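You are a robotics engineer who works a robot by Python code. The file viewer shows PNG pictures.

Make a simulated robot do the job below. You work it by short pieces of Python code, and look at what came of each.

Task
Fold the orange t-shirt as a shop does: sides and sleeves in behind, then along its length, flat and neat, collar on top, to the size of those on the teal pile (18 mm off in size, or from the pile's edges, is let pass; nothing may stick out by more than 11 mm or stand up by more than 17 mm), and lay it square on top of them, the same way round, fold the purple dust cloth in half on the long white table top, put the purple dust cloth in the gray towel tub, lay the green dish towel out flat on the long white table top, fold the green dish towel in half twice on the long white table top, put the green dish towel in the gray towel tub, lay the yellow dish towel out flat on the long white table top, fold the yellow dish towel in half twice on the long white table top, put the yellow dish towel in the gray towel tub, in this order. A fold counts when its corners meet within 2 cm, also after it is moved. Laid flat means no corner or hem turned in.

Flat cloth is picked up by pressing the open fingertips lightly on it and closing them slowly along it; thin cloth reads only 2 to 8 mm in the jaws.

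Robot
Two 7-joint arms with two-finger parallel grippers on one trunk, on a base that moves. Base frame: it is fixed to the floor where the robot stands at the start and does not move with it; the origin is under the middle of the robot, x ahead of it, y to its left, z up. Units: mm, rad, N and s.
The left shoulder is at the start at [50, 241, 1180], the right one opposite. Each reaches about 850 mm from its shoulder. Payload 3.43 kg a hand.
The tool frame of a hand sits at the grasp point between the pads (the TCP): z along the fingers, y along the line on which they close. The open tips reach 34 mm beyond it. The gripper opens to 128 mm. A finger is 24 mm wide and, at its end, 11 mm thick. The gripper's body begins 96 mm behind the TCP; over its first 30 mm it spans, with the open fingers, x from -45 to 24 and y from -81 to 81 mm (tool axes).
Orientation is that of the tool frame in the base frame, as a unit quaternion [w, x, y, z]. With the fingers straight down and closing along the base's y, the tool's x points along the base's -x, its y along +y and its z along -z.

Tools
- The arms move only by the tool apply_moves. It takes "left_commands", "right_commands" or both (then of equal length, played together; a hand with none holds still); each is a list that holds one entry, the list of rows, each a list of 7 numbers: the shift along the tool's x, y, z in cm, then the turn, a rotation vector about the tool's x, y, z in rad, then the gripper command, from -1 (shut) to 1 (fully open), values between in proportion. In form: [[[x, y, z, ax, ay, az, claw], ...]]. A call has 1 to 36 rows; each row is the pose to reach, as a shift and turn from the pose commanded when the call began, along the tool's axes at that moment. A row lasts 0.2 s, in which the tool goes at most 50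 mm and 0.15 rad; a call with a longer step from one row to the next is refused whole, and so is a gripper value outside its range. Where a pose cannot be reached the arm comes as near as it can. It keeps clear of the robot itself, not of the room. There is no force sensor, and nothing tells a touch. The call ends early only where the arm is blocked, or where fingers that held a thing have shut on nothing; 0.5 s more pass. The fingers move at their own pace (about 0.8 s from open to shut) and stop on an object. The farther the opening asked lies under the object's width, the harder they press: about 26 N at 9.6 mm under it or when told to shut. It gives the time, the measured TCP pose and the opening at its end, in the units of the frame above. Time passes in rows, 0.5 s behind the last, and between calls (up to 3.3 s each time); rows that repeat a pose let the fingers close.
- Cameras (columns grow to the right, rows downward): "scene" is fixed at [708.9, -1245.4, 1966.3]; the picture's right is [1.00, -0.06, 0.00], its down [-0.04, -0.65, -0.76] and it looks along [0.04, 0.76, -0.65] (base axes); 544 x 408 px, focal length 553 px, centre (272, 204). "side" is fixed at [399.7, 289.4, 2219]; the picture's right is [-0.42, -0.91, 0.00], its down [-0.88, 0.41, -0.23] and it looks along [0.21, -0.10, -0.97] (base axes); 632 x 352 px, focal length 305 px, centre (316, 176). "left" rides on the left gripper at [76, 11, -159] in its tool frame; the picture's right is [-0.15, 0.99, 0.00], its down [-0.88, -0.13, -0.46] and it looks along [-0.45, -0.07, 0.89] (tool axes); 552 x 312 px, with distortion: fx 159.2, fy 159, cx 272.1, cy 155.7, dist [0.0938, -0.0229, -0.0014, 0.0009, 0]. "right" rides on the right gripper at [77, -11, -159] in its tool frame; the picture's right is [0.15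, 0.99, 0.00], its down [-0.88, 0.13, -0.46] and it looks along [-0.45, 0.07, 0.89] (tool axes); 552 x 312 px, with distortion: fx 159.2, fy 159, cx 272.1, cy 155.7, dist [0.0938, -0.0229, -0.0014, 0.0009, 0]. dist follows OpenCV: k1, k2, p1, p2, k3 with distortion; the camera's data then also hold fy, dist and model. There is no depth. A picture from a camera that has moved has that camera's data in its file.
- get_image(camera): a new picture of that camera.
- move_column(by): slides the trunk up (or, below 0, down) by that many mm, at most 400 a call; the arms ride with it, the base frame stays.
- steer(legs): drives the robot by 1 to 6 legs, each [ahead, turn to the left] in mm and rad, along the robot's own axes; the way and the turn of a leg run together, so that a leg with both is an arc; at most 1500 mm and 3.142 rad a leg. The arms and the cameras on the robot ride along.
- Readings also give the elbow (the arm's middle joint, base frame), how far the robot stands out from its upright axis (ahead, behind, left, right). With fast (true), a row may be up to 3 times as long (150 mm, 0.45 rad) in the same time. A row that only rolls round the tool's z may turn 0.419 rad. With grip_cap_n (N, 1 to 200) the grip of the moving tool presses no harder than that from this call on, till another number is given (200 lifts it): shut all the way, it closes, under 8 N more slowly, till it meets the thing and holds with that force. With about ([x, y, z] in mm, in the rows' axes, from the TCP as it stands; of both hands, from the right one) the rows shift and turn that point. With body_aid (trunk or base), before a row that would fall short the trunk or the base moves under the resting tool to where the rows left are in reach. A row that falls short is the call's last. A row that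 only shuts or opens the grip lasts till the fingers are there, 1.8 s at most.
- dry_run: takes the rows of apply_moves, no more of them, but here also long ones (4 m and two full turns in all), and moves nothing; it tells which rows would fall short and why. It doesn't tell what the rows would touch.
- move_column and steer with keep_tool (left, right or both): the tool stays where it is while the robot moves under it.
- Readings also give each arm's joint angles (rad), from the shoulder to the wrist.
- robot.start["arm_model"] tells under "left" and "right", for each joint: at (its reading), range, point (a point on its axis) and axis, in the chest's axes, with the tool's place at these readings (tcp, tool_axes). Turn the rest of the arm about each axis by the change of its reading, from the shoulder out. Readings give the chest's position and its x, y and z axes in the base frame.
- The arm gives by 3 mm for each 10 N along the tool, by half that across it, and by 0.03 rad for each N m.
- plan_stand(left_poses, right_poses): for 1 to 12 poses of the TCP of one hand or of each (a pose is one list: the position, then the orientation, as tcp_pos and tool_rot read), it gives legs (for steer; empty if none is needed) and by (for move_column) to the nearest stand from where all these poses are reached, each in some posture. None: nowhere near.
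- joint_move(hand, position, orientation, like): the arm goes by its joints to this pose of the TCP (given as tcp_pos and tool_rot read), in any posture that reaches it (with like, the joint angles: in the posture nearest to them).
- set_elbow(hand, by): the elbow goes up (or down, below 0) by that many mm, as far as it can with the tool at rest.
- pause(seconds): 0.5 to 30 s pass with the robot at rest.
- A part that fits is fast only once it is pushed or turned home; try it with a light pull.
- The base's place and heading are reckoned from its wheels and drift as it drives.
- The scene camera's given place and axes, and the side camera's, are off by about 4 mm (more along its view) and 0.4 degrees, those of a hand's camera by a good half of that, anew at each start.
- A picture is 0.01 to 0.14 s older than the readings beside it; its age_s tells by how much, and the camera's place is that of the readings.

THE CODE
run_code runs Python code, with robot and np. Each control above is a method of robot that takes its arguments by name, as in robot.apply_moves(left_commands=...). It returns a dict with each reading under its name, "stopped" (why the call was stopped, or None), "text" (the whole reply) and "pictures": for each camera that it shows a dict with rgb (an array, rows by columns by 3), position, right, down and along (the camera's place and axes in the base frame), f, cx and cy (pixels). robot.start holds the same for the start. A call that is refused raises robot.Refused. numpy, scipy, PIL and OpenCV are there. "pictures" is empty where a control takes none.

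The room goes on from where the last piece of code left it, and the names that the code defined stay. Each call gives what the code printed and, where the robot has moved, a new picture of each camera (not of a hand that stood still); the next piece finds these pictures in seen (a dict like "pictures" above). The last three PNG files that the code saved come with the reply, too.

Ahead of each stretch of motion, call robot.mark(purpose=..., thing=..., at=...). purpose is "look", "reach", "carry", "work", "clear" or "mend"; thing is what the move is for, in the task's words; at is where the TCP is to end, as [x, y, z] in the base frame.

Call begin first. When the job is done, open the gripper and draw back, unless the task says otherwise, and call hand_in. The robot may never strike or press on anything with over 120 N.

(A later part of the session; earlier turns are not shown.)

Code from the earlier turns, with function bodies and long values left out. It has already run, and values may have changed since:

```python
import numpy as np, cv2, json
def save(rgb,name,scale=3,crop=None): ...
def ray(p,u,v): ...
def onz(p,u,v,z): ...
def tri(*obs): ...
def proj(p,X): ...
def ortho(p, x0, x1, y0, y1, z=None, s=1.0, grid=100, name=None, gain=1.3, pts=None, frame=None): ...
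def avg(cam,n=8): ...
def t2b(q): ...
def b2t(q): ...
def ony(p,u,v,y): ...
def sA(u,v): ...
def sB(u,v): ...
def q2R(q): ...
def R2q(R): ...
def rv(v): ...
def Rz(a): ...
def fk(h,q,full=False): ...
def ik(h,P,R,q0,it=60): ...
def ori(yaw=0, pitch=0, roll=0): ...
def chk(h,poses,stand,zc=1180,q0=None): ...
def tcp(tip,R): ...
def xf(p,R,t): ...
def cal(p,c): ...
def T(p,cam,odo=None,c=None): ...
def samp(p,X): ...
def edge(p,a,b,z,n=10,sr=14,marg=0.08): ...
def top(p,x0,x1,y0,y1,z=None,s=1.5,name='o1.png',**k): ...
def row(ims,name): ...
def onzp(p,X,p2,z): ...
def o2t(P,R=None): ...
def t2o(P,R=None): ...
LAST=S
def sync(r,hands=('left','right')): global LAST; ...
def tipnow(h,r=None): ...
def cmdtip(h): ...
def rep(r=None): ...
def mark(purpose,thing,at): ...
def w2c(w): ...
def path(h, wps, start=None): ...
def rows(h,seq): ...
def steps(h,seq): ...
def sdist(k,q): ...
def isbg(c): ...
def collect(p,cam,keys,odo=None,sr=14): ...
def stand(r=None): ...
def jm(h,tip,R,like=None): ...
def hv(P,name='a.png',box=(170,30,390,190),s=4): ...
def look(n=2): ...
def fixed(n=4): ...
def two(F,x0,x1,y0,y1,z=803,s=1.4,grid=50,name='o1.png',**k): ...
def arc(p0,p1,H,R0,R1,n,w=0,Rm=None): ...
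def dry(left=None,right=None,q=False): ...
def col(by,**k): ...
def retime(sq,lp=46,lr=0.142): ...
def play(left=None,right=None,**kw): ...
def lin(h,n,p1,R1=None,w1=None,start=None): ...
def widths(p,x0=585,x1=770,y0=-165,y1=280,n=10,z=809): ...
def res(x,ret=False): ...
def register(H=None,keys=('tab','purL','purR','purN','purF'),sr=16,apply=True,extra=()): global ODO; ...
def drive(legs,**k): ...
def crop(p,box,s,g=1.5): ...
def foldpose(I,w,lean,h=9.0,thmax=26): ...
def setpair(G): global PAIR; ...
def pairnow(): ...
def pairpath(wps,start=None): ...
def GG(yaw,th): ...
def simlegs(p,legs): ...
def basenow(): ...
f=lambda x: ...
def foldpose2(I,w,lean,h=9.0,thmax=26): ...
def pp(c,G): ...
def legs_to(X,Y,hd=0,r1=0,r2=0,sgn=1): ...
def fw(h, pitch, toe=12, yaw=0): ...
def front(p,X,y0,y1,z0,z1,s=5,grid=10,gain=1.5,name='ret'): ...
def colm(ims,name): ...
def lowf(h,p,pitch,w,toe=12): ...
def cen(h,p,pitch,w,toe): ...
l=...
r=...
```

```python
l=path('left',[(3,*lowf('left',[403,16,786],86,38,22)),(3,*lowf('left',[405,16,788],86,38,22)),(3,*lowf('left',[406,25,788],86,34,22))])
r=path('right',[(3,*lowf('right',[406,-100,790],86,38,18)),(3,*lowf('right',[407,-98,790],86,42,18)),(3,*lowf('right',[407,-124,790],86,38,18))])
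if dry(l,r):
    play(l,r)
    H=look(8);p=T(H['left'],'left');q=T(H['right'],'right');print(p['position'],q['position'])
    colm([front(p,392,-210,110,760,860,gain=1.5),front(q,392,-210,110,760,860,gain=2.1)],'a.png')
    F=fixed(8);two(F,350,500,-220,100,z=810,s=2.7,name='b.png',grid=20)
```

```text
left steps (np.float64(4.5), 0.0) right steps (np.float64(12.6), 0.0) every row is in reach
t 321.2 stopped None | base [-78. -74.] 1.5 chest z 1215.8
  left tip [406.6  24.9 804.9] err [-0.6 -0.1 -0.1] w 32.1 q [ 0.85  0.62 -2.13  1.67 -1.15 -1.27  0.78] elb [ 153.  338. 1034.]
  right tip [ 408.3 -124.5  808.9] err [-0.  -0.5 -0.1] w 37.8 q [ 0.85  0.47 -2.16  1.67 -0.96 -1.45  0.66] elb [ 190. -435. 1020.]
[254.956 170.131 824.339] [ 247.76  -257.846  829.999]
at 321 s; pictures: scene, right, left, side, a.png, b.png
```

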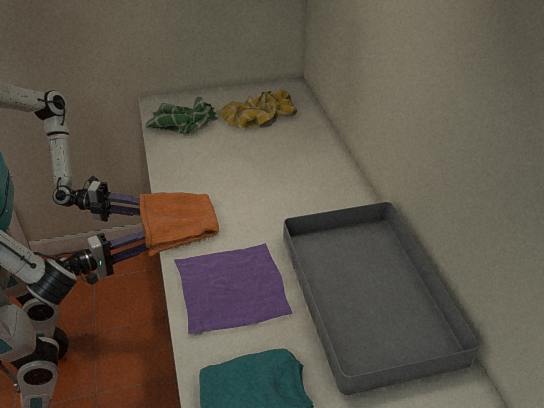

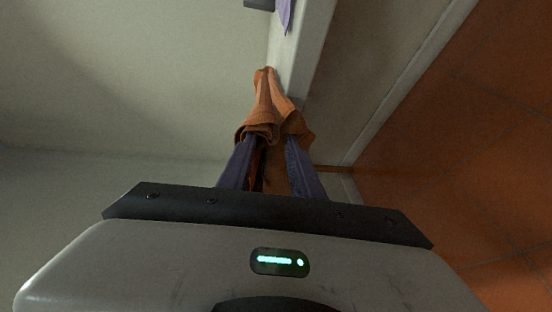

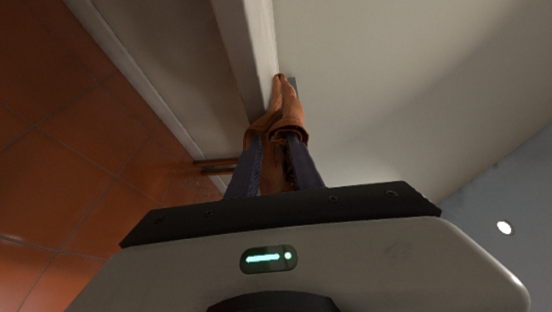

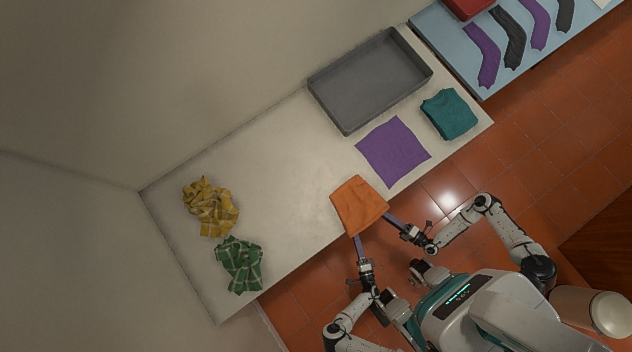

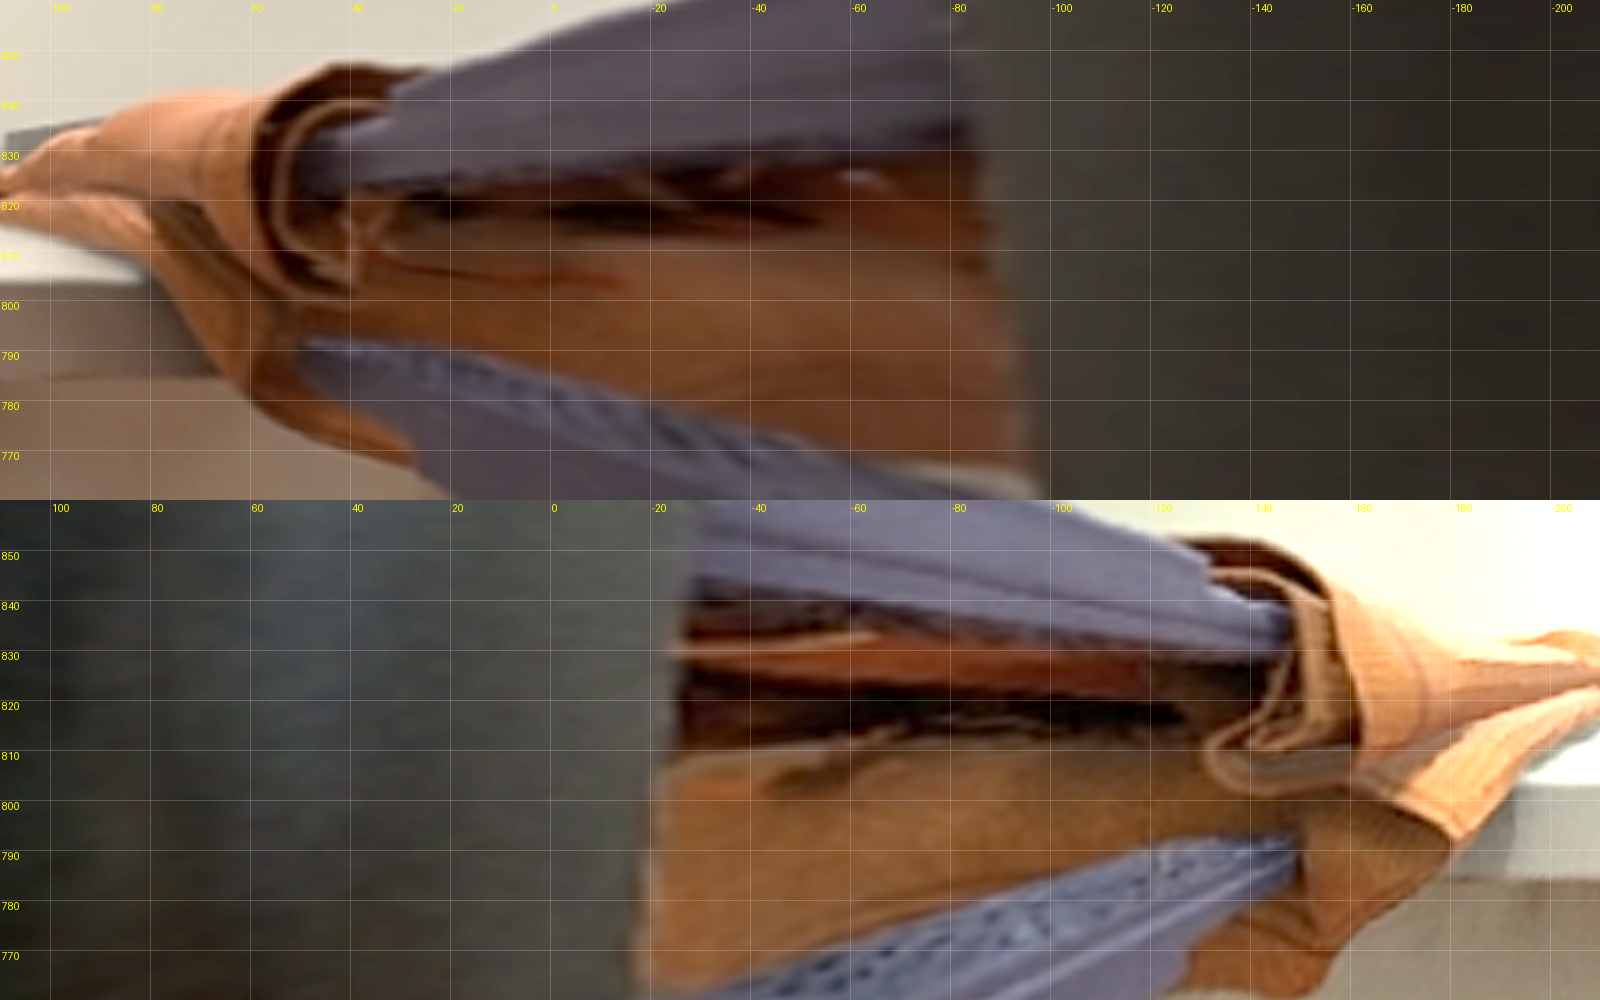

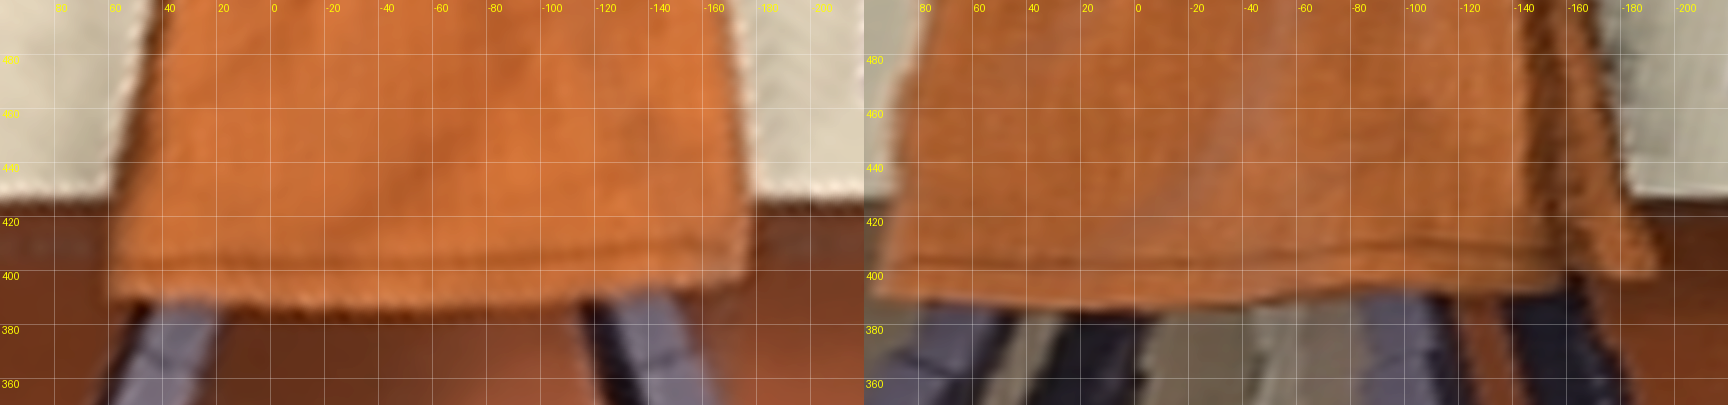

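```python
def upf(h,p,pitch,w,toe,roll=0):
    s=1 if h=='left' else -1
    R=fw(h,pitch,toe)@rv([0,0,s*np.radians(roll)]);up=R[:,1]*s;return (np.array(p,float)-w/2*up,R,w)
for h in('left','right'):
    p,R,w=upf(h,[0,0,0],86,36,20,22);print(h,'lower pad',(2*p).round(1))
l=path('left',[(3,*upf('left',[408,24,821],86,36,22,24)),(3,*upf('left',[416,22,818],86,20,22,24)),(2,*upf('left',[417,21,813],86,7,22,18))])
r=path('right',[(3,*upf('right',[409,-124,826],86,37,18,12)),(3,*upf('right',[418,-124,820],86,21,18,12)),(2,*upf('right',[419,-124,813],86,7,18,10))])
l=l[:6];r=r[:6]
if dry(l,r):
    play(l,r)
    H=look(8);p=T(H['left'],'left');q=T(H['right'],'right')
    colm([front(p,395,-210,110,760,860,gain=1.5),front(q,395,-210,110,760,860,gain=2.1)],'a.png')
```

```text
left lower pad [  2.3  12.7 -33.6]
right lower pad [  2.3 -12.7 -33.6]
left steps (np.float64(4.3), 0.202) right steps (np.float64(4.2), 0.101) every row is in reach
t 323.2 stopped None | base [-78. -74.] 1.5 chest z 1216.1
  left tip [415.5  25.3 809. ] err [-1.4 -0.4  0.2] w 20.1 q [ 0.87  0.62 -2.13  1.67 -1.13 -1.25  0.36] elb [ 156.  339. 1039.]
  right tip [ 417.8 -125.7  809.8] err [-0.2  0.4  0.1] w 20.8 q [ 0.88  0.46 -2.18  1.66 -0.94 -1.44  0.48] elb [ 196. -432. 1027.]
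at 323 s; pictures: scene, right, left, side, a.png
```

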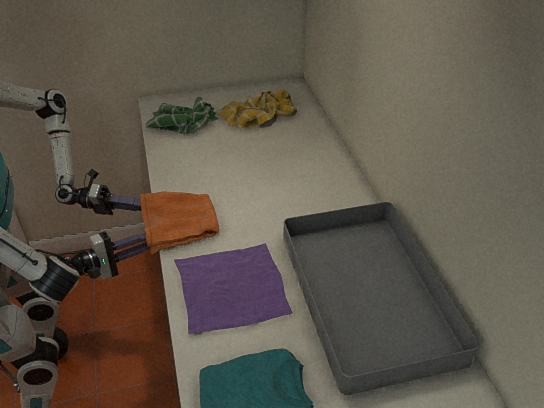

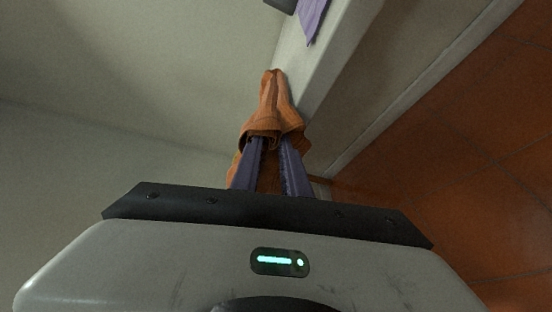

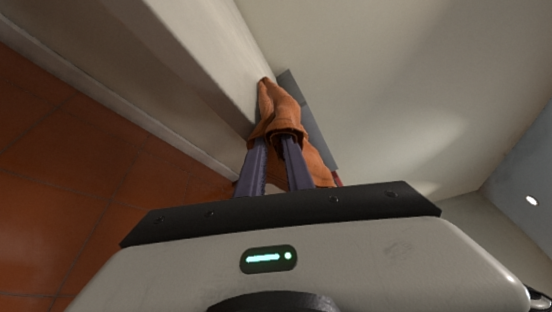

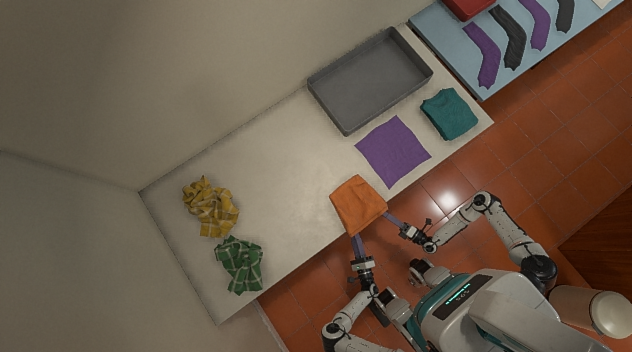

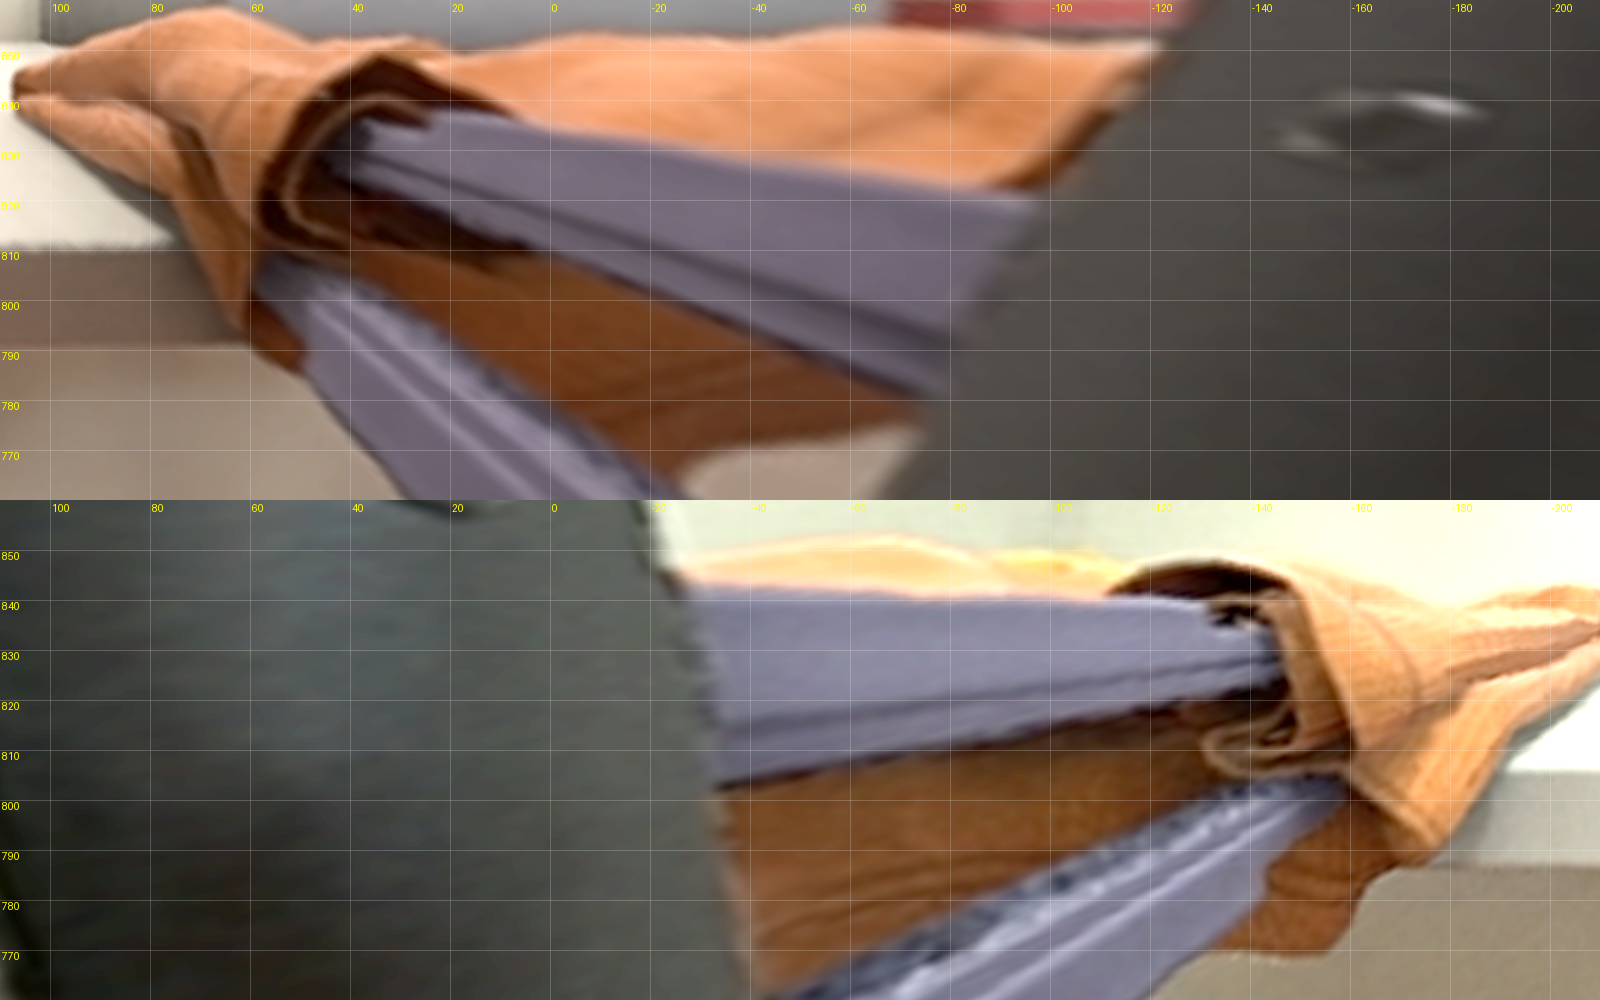

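```python
l=path('left',[(2,*upf('left',[419,23,814],86,6,22,24)),(2,None,None,0)])
r=path('right',[(2,*upf('right',[421,-125,814],86,6,18,12)),(2,None,None,0)])
l=[(p,R,0) for p,R,w in l];r=[(p,R,0) for p,R,w in r]
mark('work','orange t-shirt side flaps',[445,-50,940])
play(l,r)
l=path('left',[(3,[428,18,865],fw('left',70,22),0),(3,[465,5,930],fw('left',52,20),0)])
r=path('right',[(3,[430,-124,865],fw('right',70,18),0),(3,[467,-120,930],fw('right',52,18),0)])
if dry(l,r) and min(LAST['left_gripper_width'],LAST['right_gripper_width'])>1:
    play(l,r)
    H=look(8);F=fixed(8)
    row([crop(H['left'],(180,60,330,205),5.7,1.3),crop(H['right'],(220,60,370,205),5.7,1.6)],'a.png')
    row([crop(F['scene'],(125,155,235,250),8,1.4),crop(F['side'],(322,168,402,240),10,1.3)],'b.png')
```

```text
t 324.3 stopped None | base [-78. -74.] 1.5 chest z 1216.1
  left tip [418.5  24.  811.2] err [-0.7 -0.2 -0. ] w 4.3 q [ 0.87  0.62 -2.12  1.67 -1.13 -1.25  0.35] elb [ 158.  338. 1040.]
  right tip [ 420.3 -125.7  811. ] err [-0.6 -0.1 -0. ] w 5.1 q [ 0.89  0.46 -2.17  1.66 -0.93 -1.44  0.48] elb [ 196. -432. 1027.]
left steps (np.float64(36.1), 0.25) right steps (np.float64(35.8), 0.165) every row is in reach
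t 327.2 stopped None | base [-78. -74.] 1.5 chest z 1216.4
  left tip [463.8   4.7 930.5] err [-1.2 -0.3  0.5] w 3.6 q [ 1.47  0.76 -1.93  2.13  0.23 -0.9   0.2 ] elb [ 198.  374. 1185.]
  right tip [ 466.9 -119.6  930.5] err [-0.1  0.4  0.5] w 4.6 q [ 1.41  0.69 -1.86  2.13  0.25 -1.07  0.2 ] elb [ 232. -491. 1171.]
at 328 s; pictures: scene, right, left, side, a.png, b.png
```

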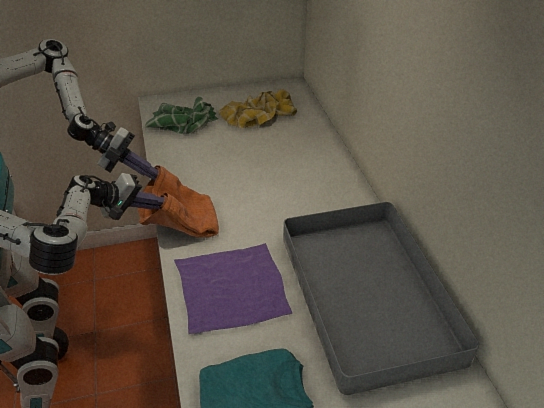

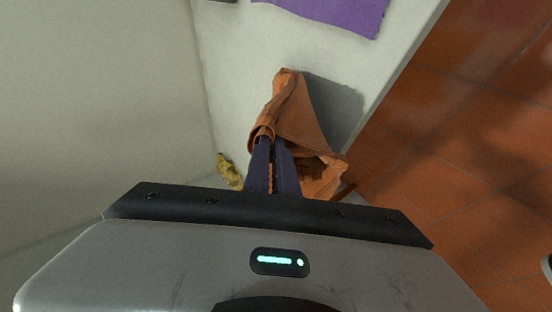

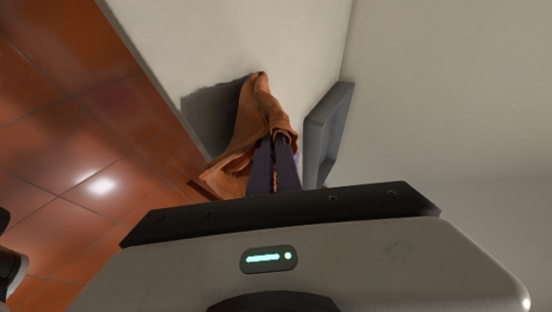

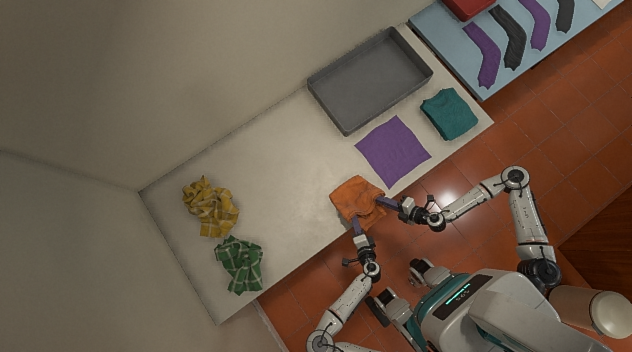

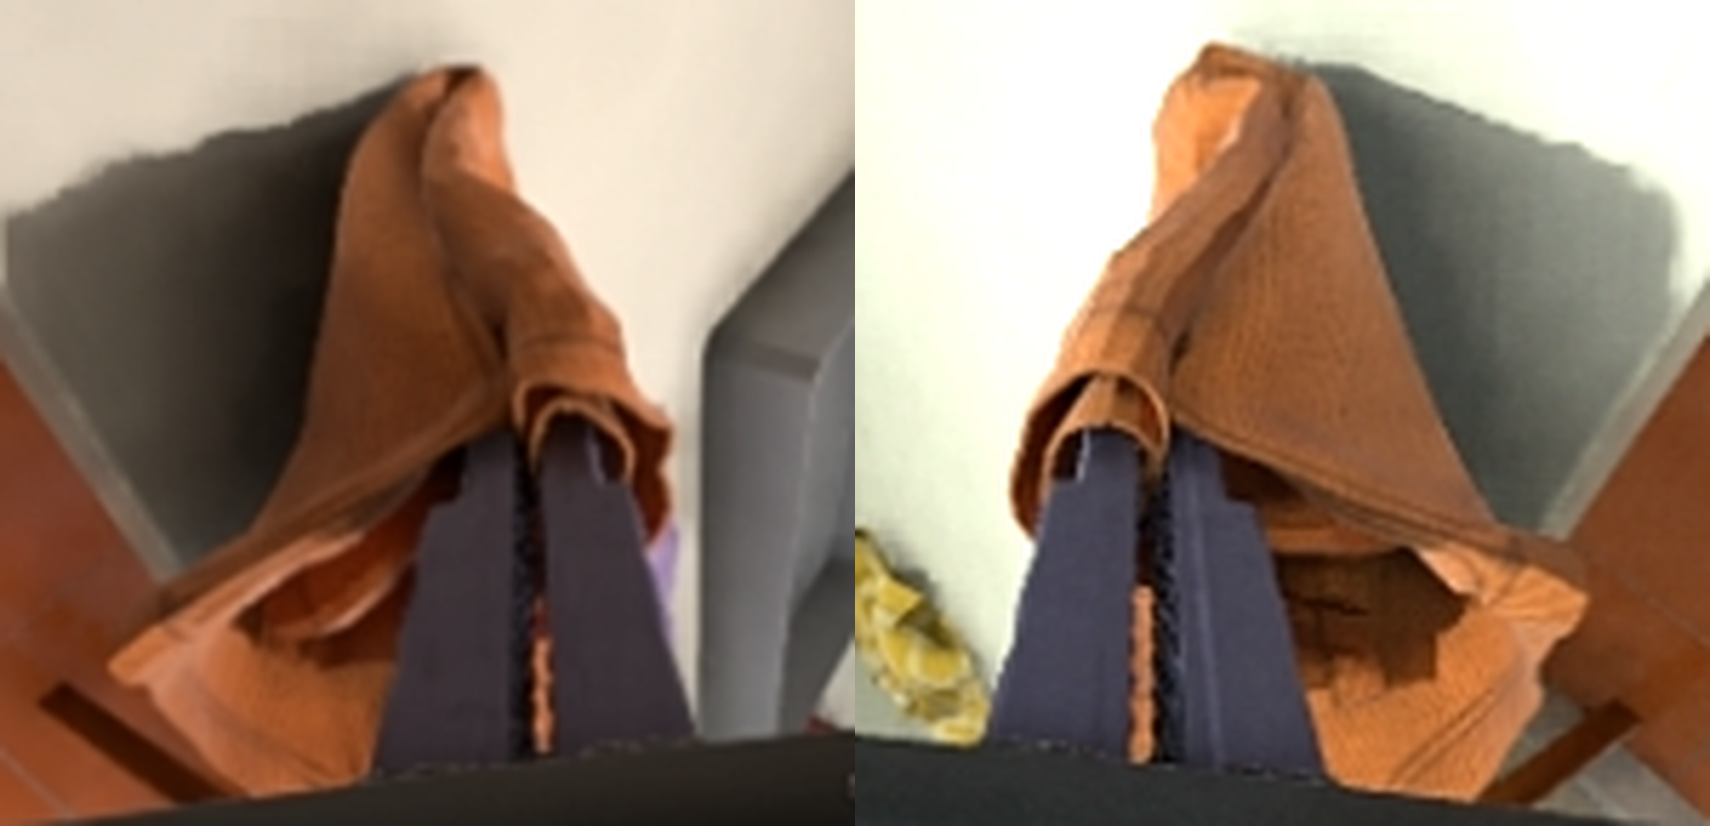

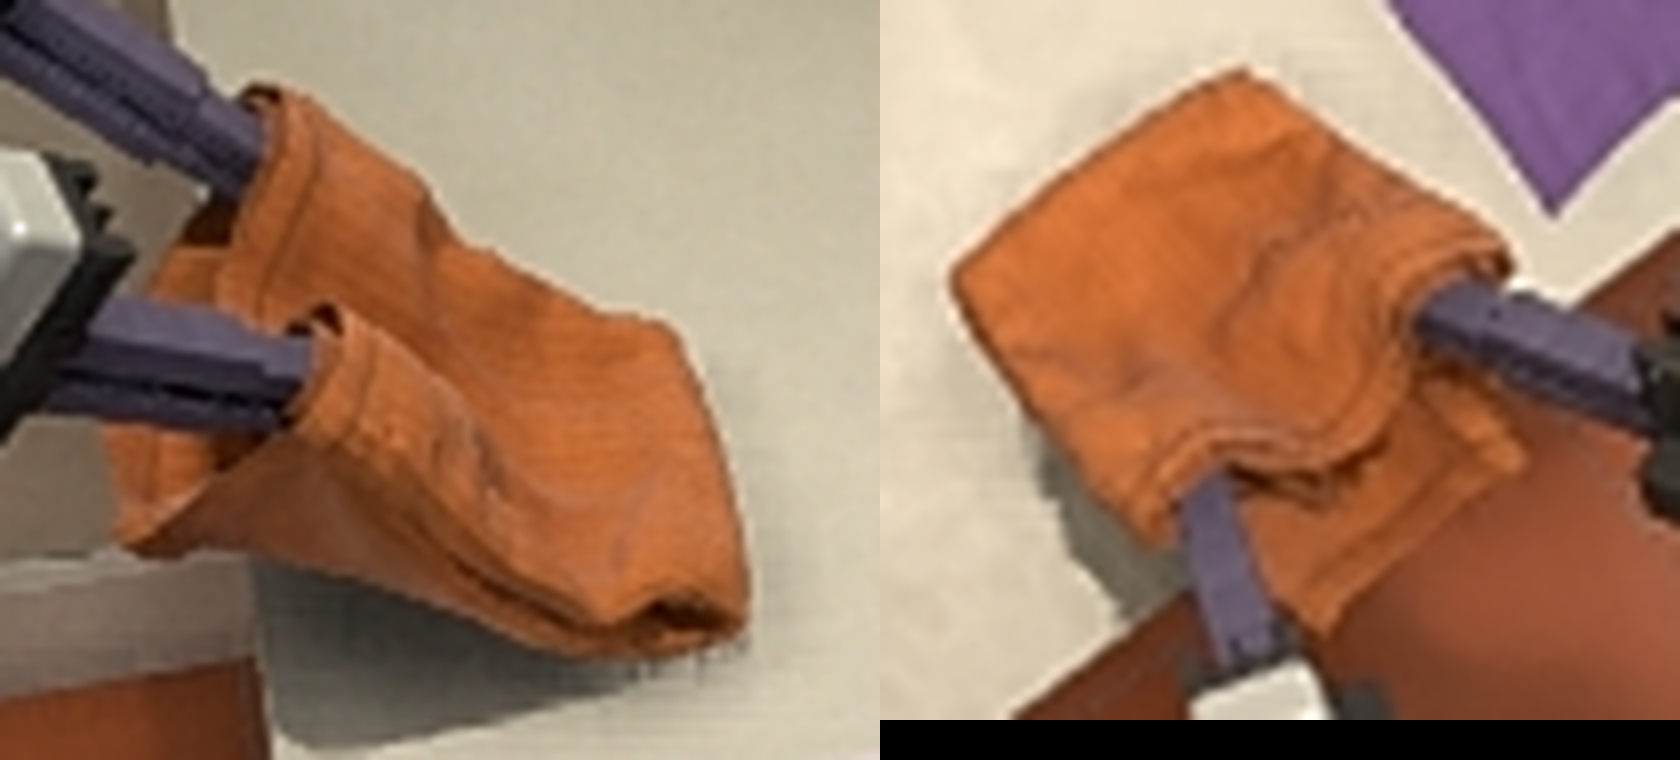

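```python
def fr(h,pitch,toe,roll): return fw(h,pitch,toe)@rv([0,0,(1 if h=='left' else -1)*np.radians(roll)])
l=path('left',[(4,[500,16,1000],fr('left',22,18,4),0),(3,[515,19,1028],fr('left',5,18,8),0),(2,[525,19,1006],fr('left',0,18,10),0),(4,[580,19,992],fr('left',-3,18,12),0)])
r=path('right',[(4,[500,-126,1000],fr('right',22,17,4),0),(3,[515,-129,1028],fr('right',5,17,8),0),(2,[525,-129,1006],fr('right',0,17,10),0),(4,[580,-129,992],fr('right',-3,17,12),0)])
if dry(l,r):
    play(l,r)
    H=look(6);F=fixed(8)
    row([crop(H['left'],(180,60,360,205),4.8,1.3),crop(H['right'],(190,60,370,205),4.8,1.6)],'a.png')
    row([crop(F['scene'],(145,135,255,250),7,1.4),crop(F['side'],(305,155,395,235),10,1.3)],'b.png')
```

```text
left steps (np.float64(31.3), 0.167) right steps (np.float64(30.8), 0.168) left hand would fall short: row 12, 13 (row 12: the arm is stretched; short by 8.0 mm and 0.0 rad; no clear posture reaches the last pose from here; it does with the base 100.0 mm ahead and 0.0 to the left; it does with the tool turned by [0.0, -0.244, 0.087] rad about the base axes; with body_aid the robot looks for a place from which the rows are in reach)
right hand would fall short: row 12, 13 (row 12: the arm is stretched; short by 4.0 mm and 0.0 rad; no clear posture reaches the last pose from here; it does with the base 100.0 mm ahead and 0.0 to the left; it does with the tool turned by [0.087, -0.227, -0.07] rad about the base axes; with body_aid the robot looks for a place from which the rows are in reach)
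at 328 s; pictures: scene, side
```

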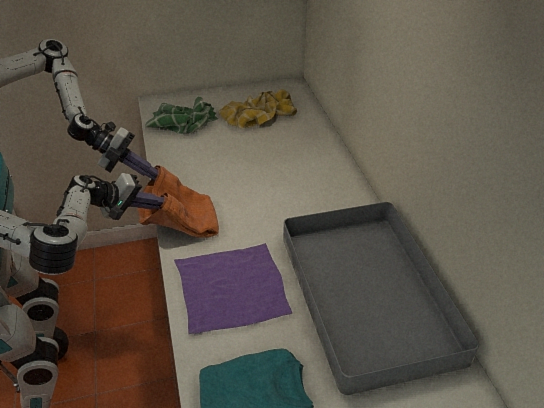

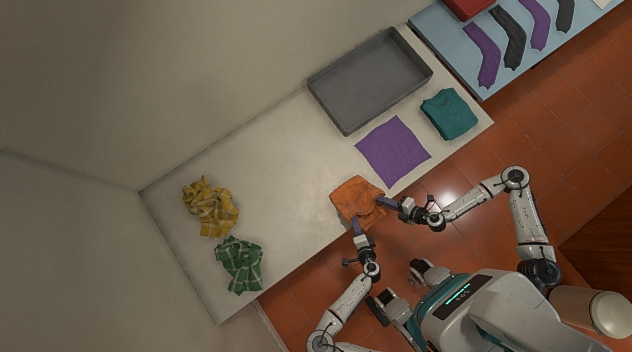

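```python
l=path('left',[(4,[478,16,1000],fr('left',22,18,4),0),(3,[482,19,1030],fr('left',5,18,8),0),(2,[492,19,1006],fr('left',0,18,10),0),(4,[548,19,992],fr('left',-2,18,12),0)])
r=path('right',[(4,[478,-126,1000],fr('right',22,17,4),0),(3,[482,-129,1030],fr('right',5,17,8),0),(2,[492,-129,1006],fr('right',0,17,10),0),(4,[548,-129,992],fr('right',-2,17,12),0)])
if dry(l,r):
    play(l,r)
    H=look(6);F=fixed(8)
    row([crop(H['left'],(180,60,360,205),4.8,1.3),crop(H['right'],(190,60,370,205),4.8,1.6)],'a.png')
    row([crop(F['scene'],(140,135,250,250),7,1.4),crop(F['side'],(310,160,400,240),10,1.3)],'b.png')
```

```text
left steps (np.float64(28.2), 0.167) right steps (np.float64(27.9), 0.168) every row is in reach
t 331.7 stopped None | base [-78. -74.] 1.5 chest z 1215.9
  left tip [547.   18.3 992.3] err [-1.  -0.7  0.3] w 3.6 q [ 1.69  0.18 -1.76  0.65  2.07 -1.46 -1.36] elb [ 274.  210. 1248.]
  right tip [ 548.4 -129.6  992.2] err [ 0.4 -0.6  0.2] w 4.6 q [ 1.66  0.18 -1.65  0.69  1.94 -1.47 -1.25] elb [ 288. -344. 1241.]
at 332 s; pictures: scene, right, left, side, a.png, b.png
```

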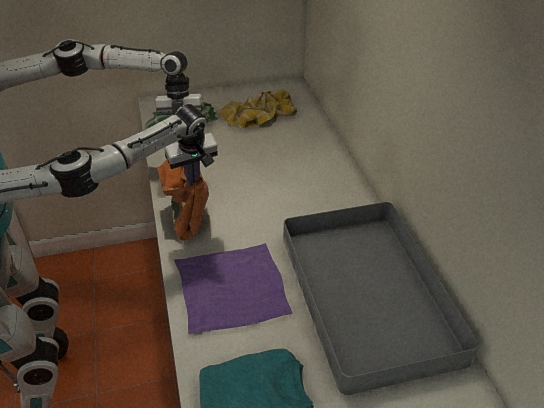

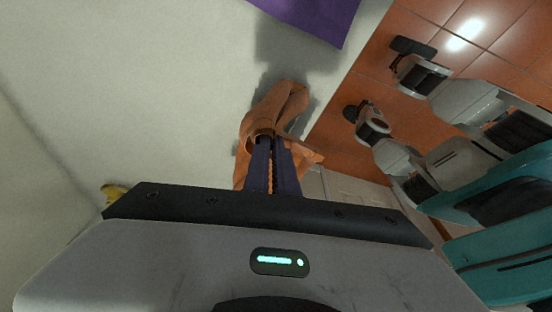

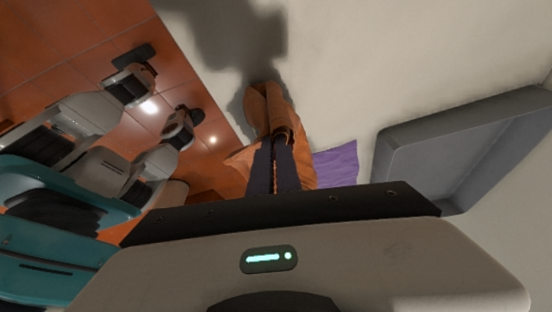

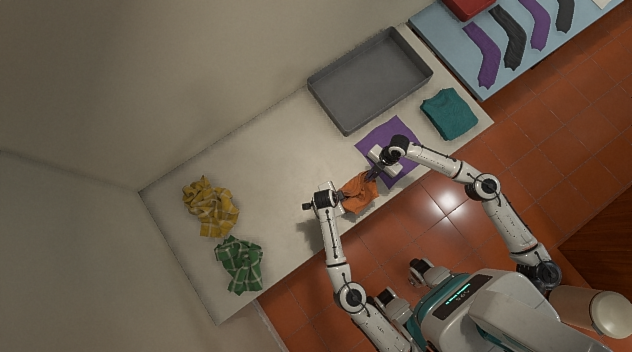

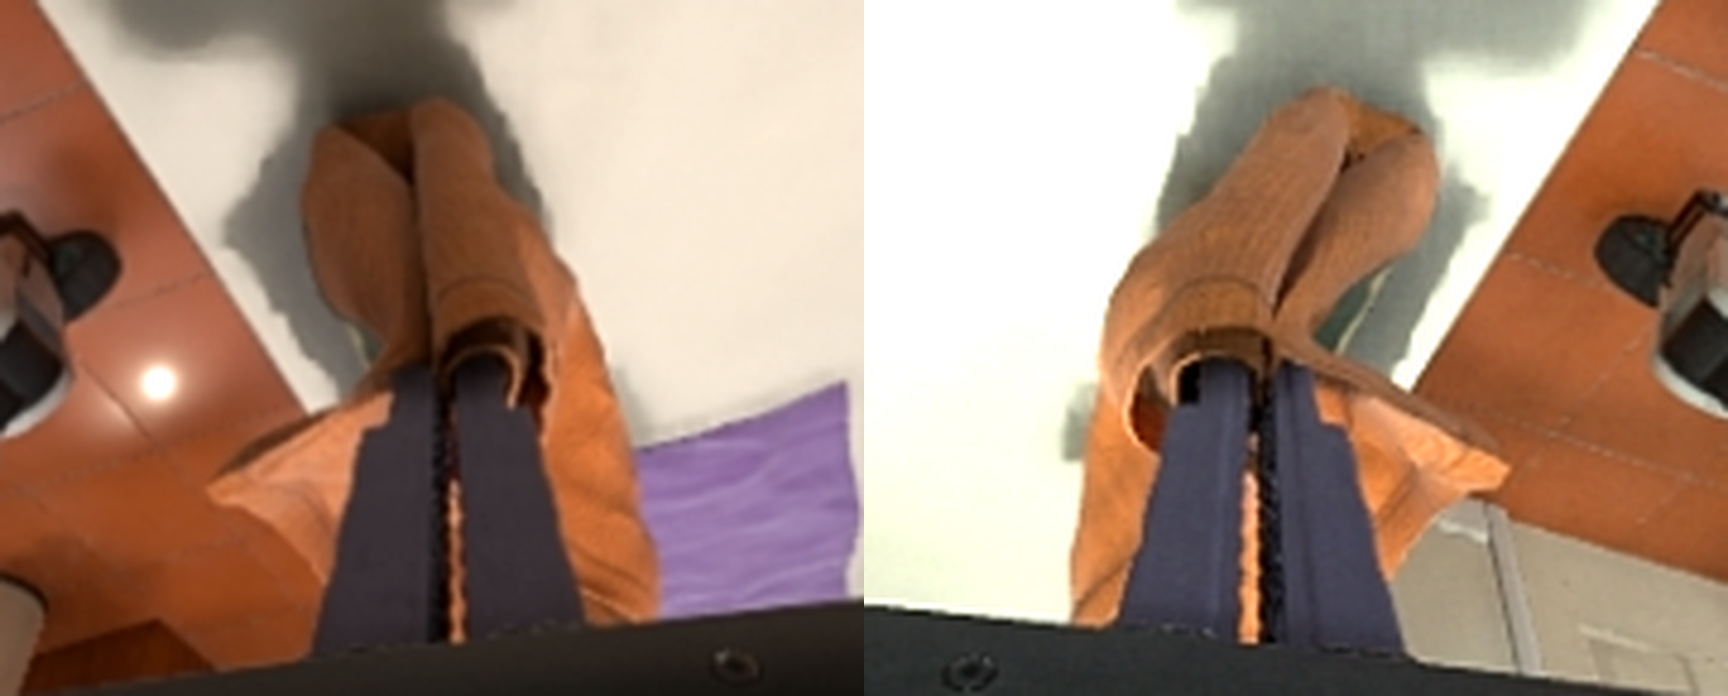

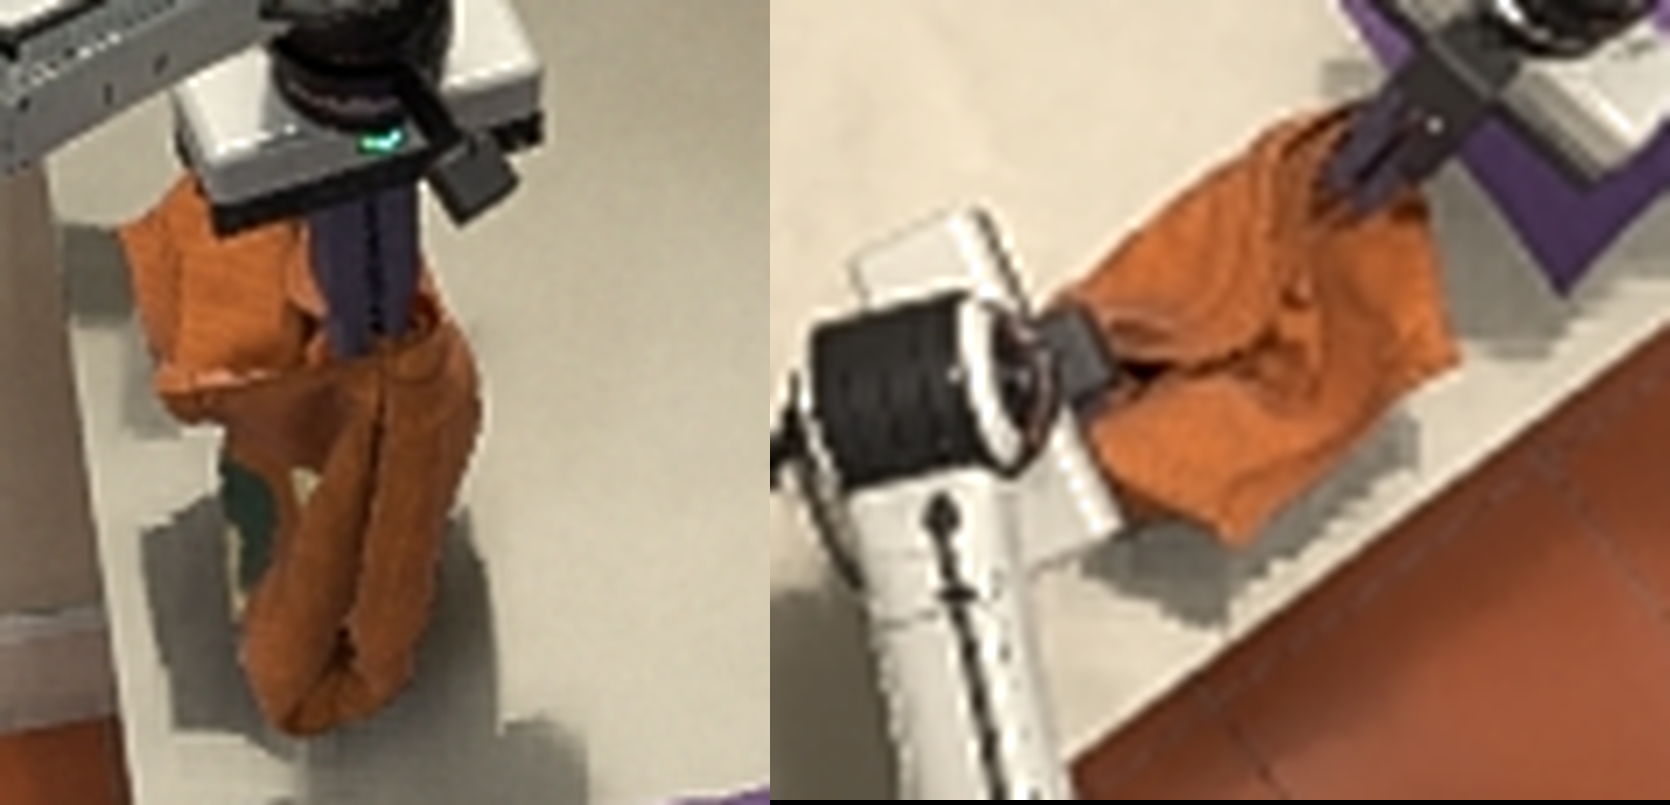

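```python
l=path('left',[(3,[585,19,1025],fr('left',18,18,8),0),(3,[580,19,1000],fr('left',24,18,6),0),(4,[480,19,950],fr('left',48,20,4),0)])
r=path('right',[(3,[585,-129,1025],fr('right',18,17,8),0),(3,[580,-129,1000],fr('right',24,17,6),0),(4,[480,-127,950],fr('right',48,18,4),0)])
l=l[:3]+path('left',[(2,[600,19,1015],fr('left',24,18,6),0),(2,[585,19,996],fr('left',26,18,6),0),(4,[485,19,945],fr('left',48,20,4),0)],start=l[2])
r=r[:3]+path('right',[(2,[600,-129,1015],fr('right',24,17,6),0),(2,[585,-129,996],fr('right',26,17,6),0),(4,[485,-127,945],fr('right',48,18,4),0)],start=r[2])
if dry(l,r):
    mark('mend','orange t-shirt',[385,-50,815])
    play(l,r)
    H=look(6);F=fixed(8)
    row([crop(H['left'],(180,60,330,205),5.7,1.3),crop(H['right'],(220,60,370,205),5.7,1.6)],'a.png')
    row([crop(F['scene'],(125,155,235,250),8,1.4),crop(F['side'],(322,168,402,240),10,1.3)],'b.png')
```

```text
left steps (np.float64(41.8), 0.149) right steps (np.float64(41.9), 0.15) every row is in reach
t 334.8 stopped None | base [-78. -74.] 1.4 chest z 1216.7
  left tip [483.7  18.2 945.4] err [-1.3 -0.8  0.4] w 3.4 q [ 1.65  0.76 -2.02  2.06  0.47 -0.77  0.07] elb [ 200.  373. 1228.]
  right tip [ 484.5 -127.4  945.2] err [-0.5 -0.4  0.2] w 4.6 q [ 1.56  0.7  -1.9   2.07  0.47 -0.96  0.08] elb [ 234. -492. 1206.]
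at 336 s; pictures: scene, right, left, side, a.png, b.png
```

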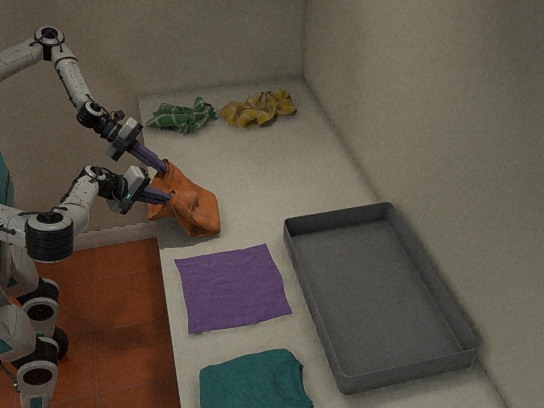

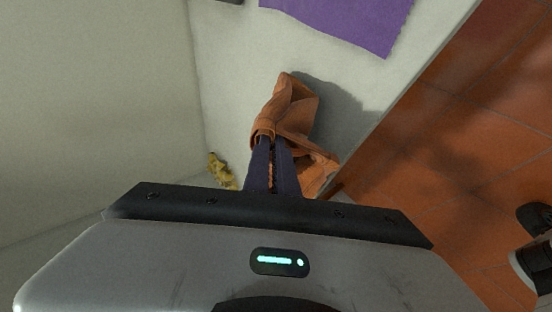

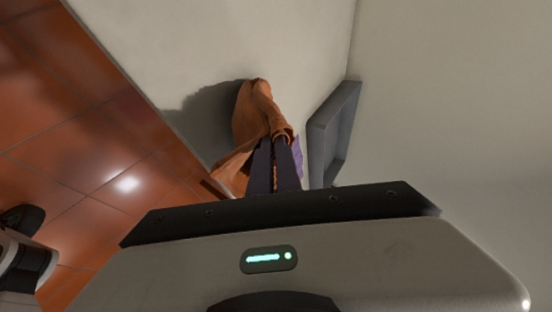

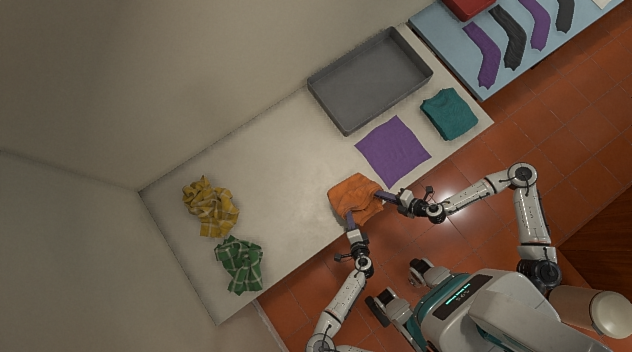

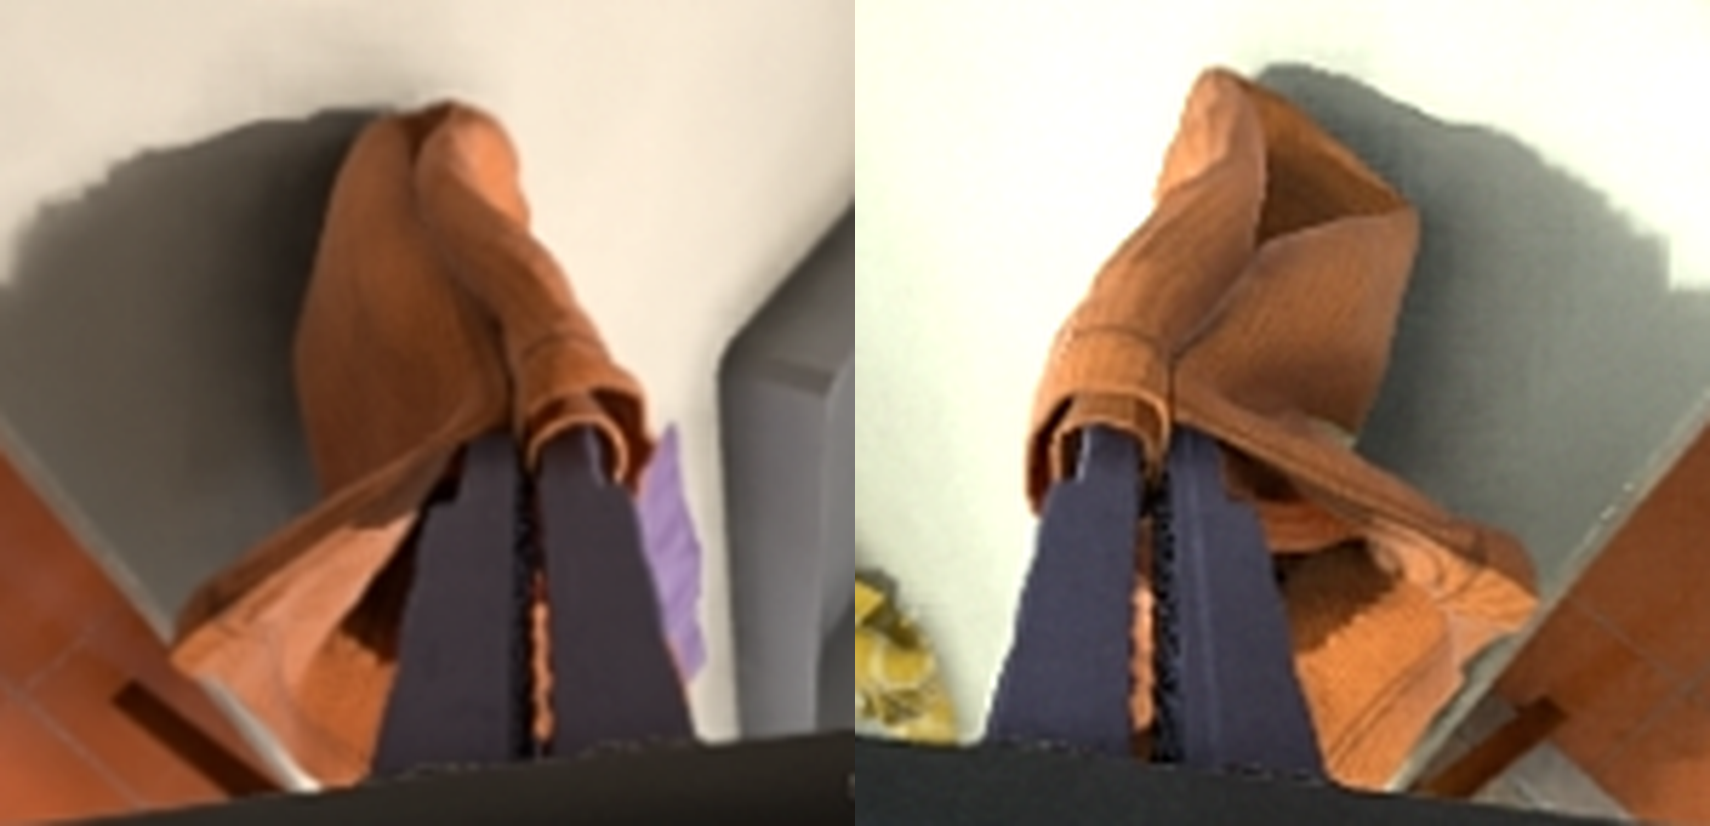

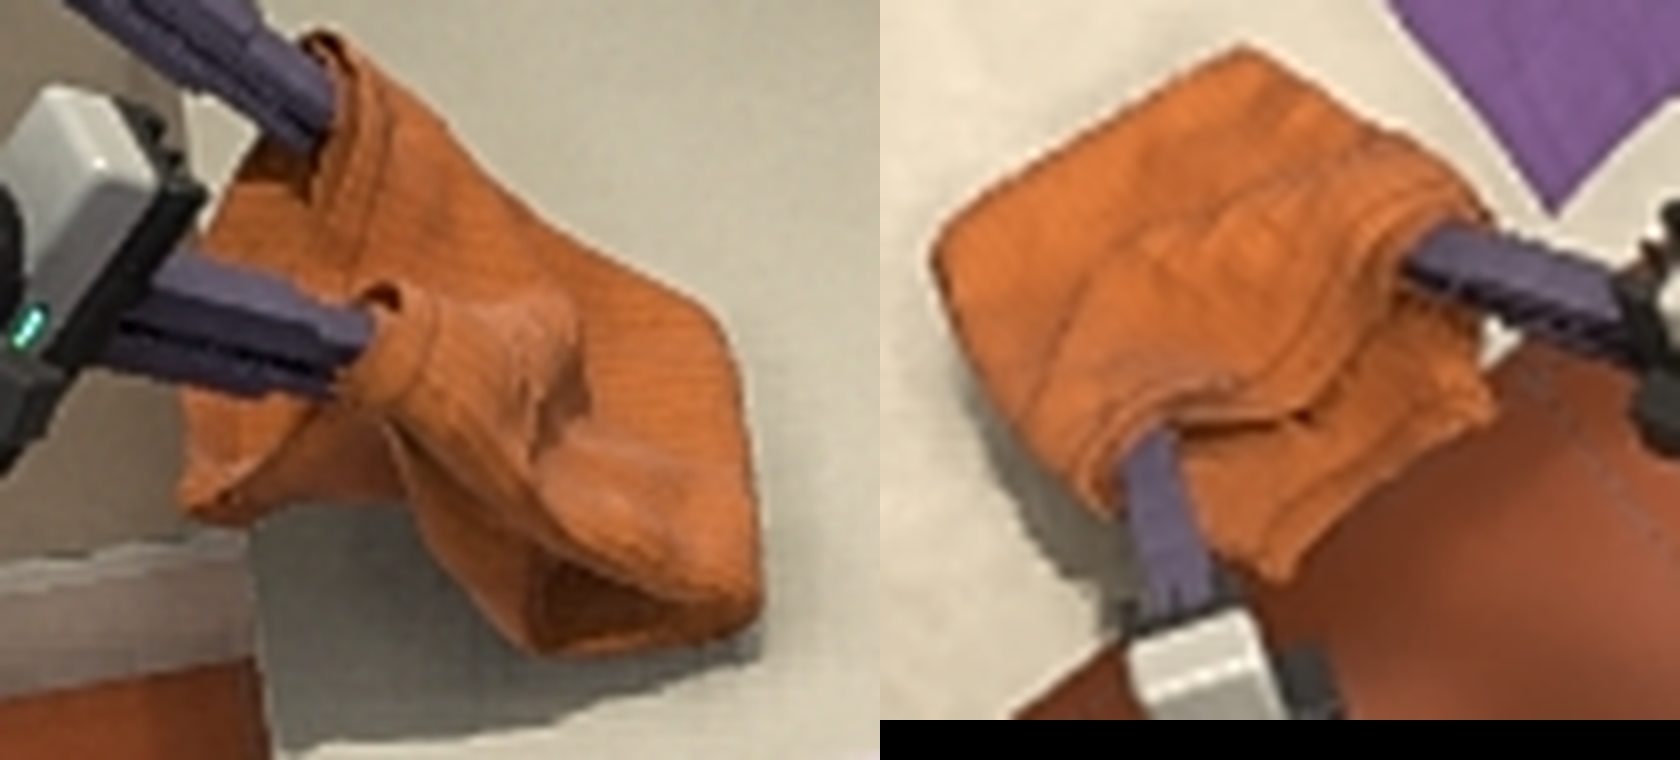

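```python
l=path('left',[(3,[438,21,875],fr('left',68,21,8),0),(4,[418,23,815],fr('left',85,22,14),0)])
r=path('right',[(3,[438,-128,875],fr('right',68,18,6),0),(4,[419,-128,815],fr('right',85,18,10),0)])
if dry(l,r):
    play(l,r)
    H=look(8);p=T(H['left'],'left');q=T(H['right'],'right')
    colm([front(p,395,-210,110,760,860,gain=1.4),front(q,395,-210,110,760,860,gain=2.0)],'a.png')
    F=fixed(8);two(F,350,660,-220,100,z=810,s=2.7,name='b.png',grid=20)
```

```text
left steps (np.float64(40.9), 0.16) right steps (np.float64(41.0), 0.152) every row is in reach
t 338.2 stopped None | base [-78. -74.] 1.5 chest z 1216.3
  left tip [417.9  23.2 815.7] err [-0.1  0.2  0.7] w 3.4 q [ 0.88  0.64 -2.12  1.71 -1.1  -1.23  0.51] elb [ 157.  343. 1043.]
  right tip [ 418.7 -128.3  815.4] err [-0.3 -0.3  0.4] w 4.5 q [ 0.91  0.48 -2.18  1.7  -0.92 -1.43  0.5 ] elb [ 198. -439. 1034.]
at 338 s; pictures: scene, right, left, side, a.png, b.png
```

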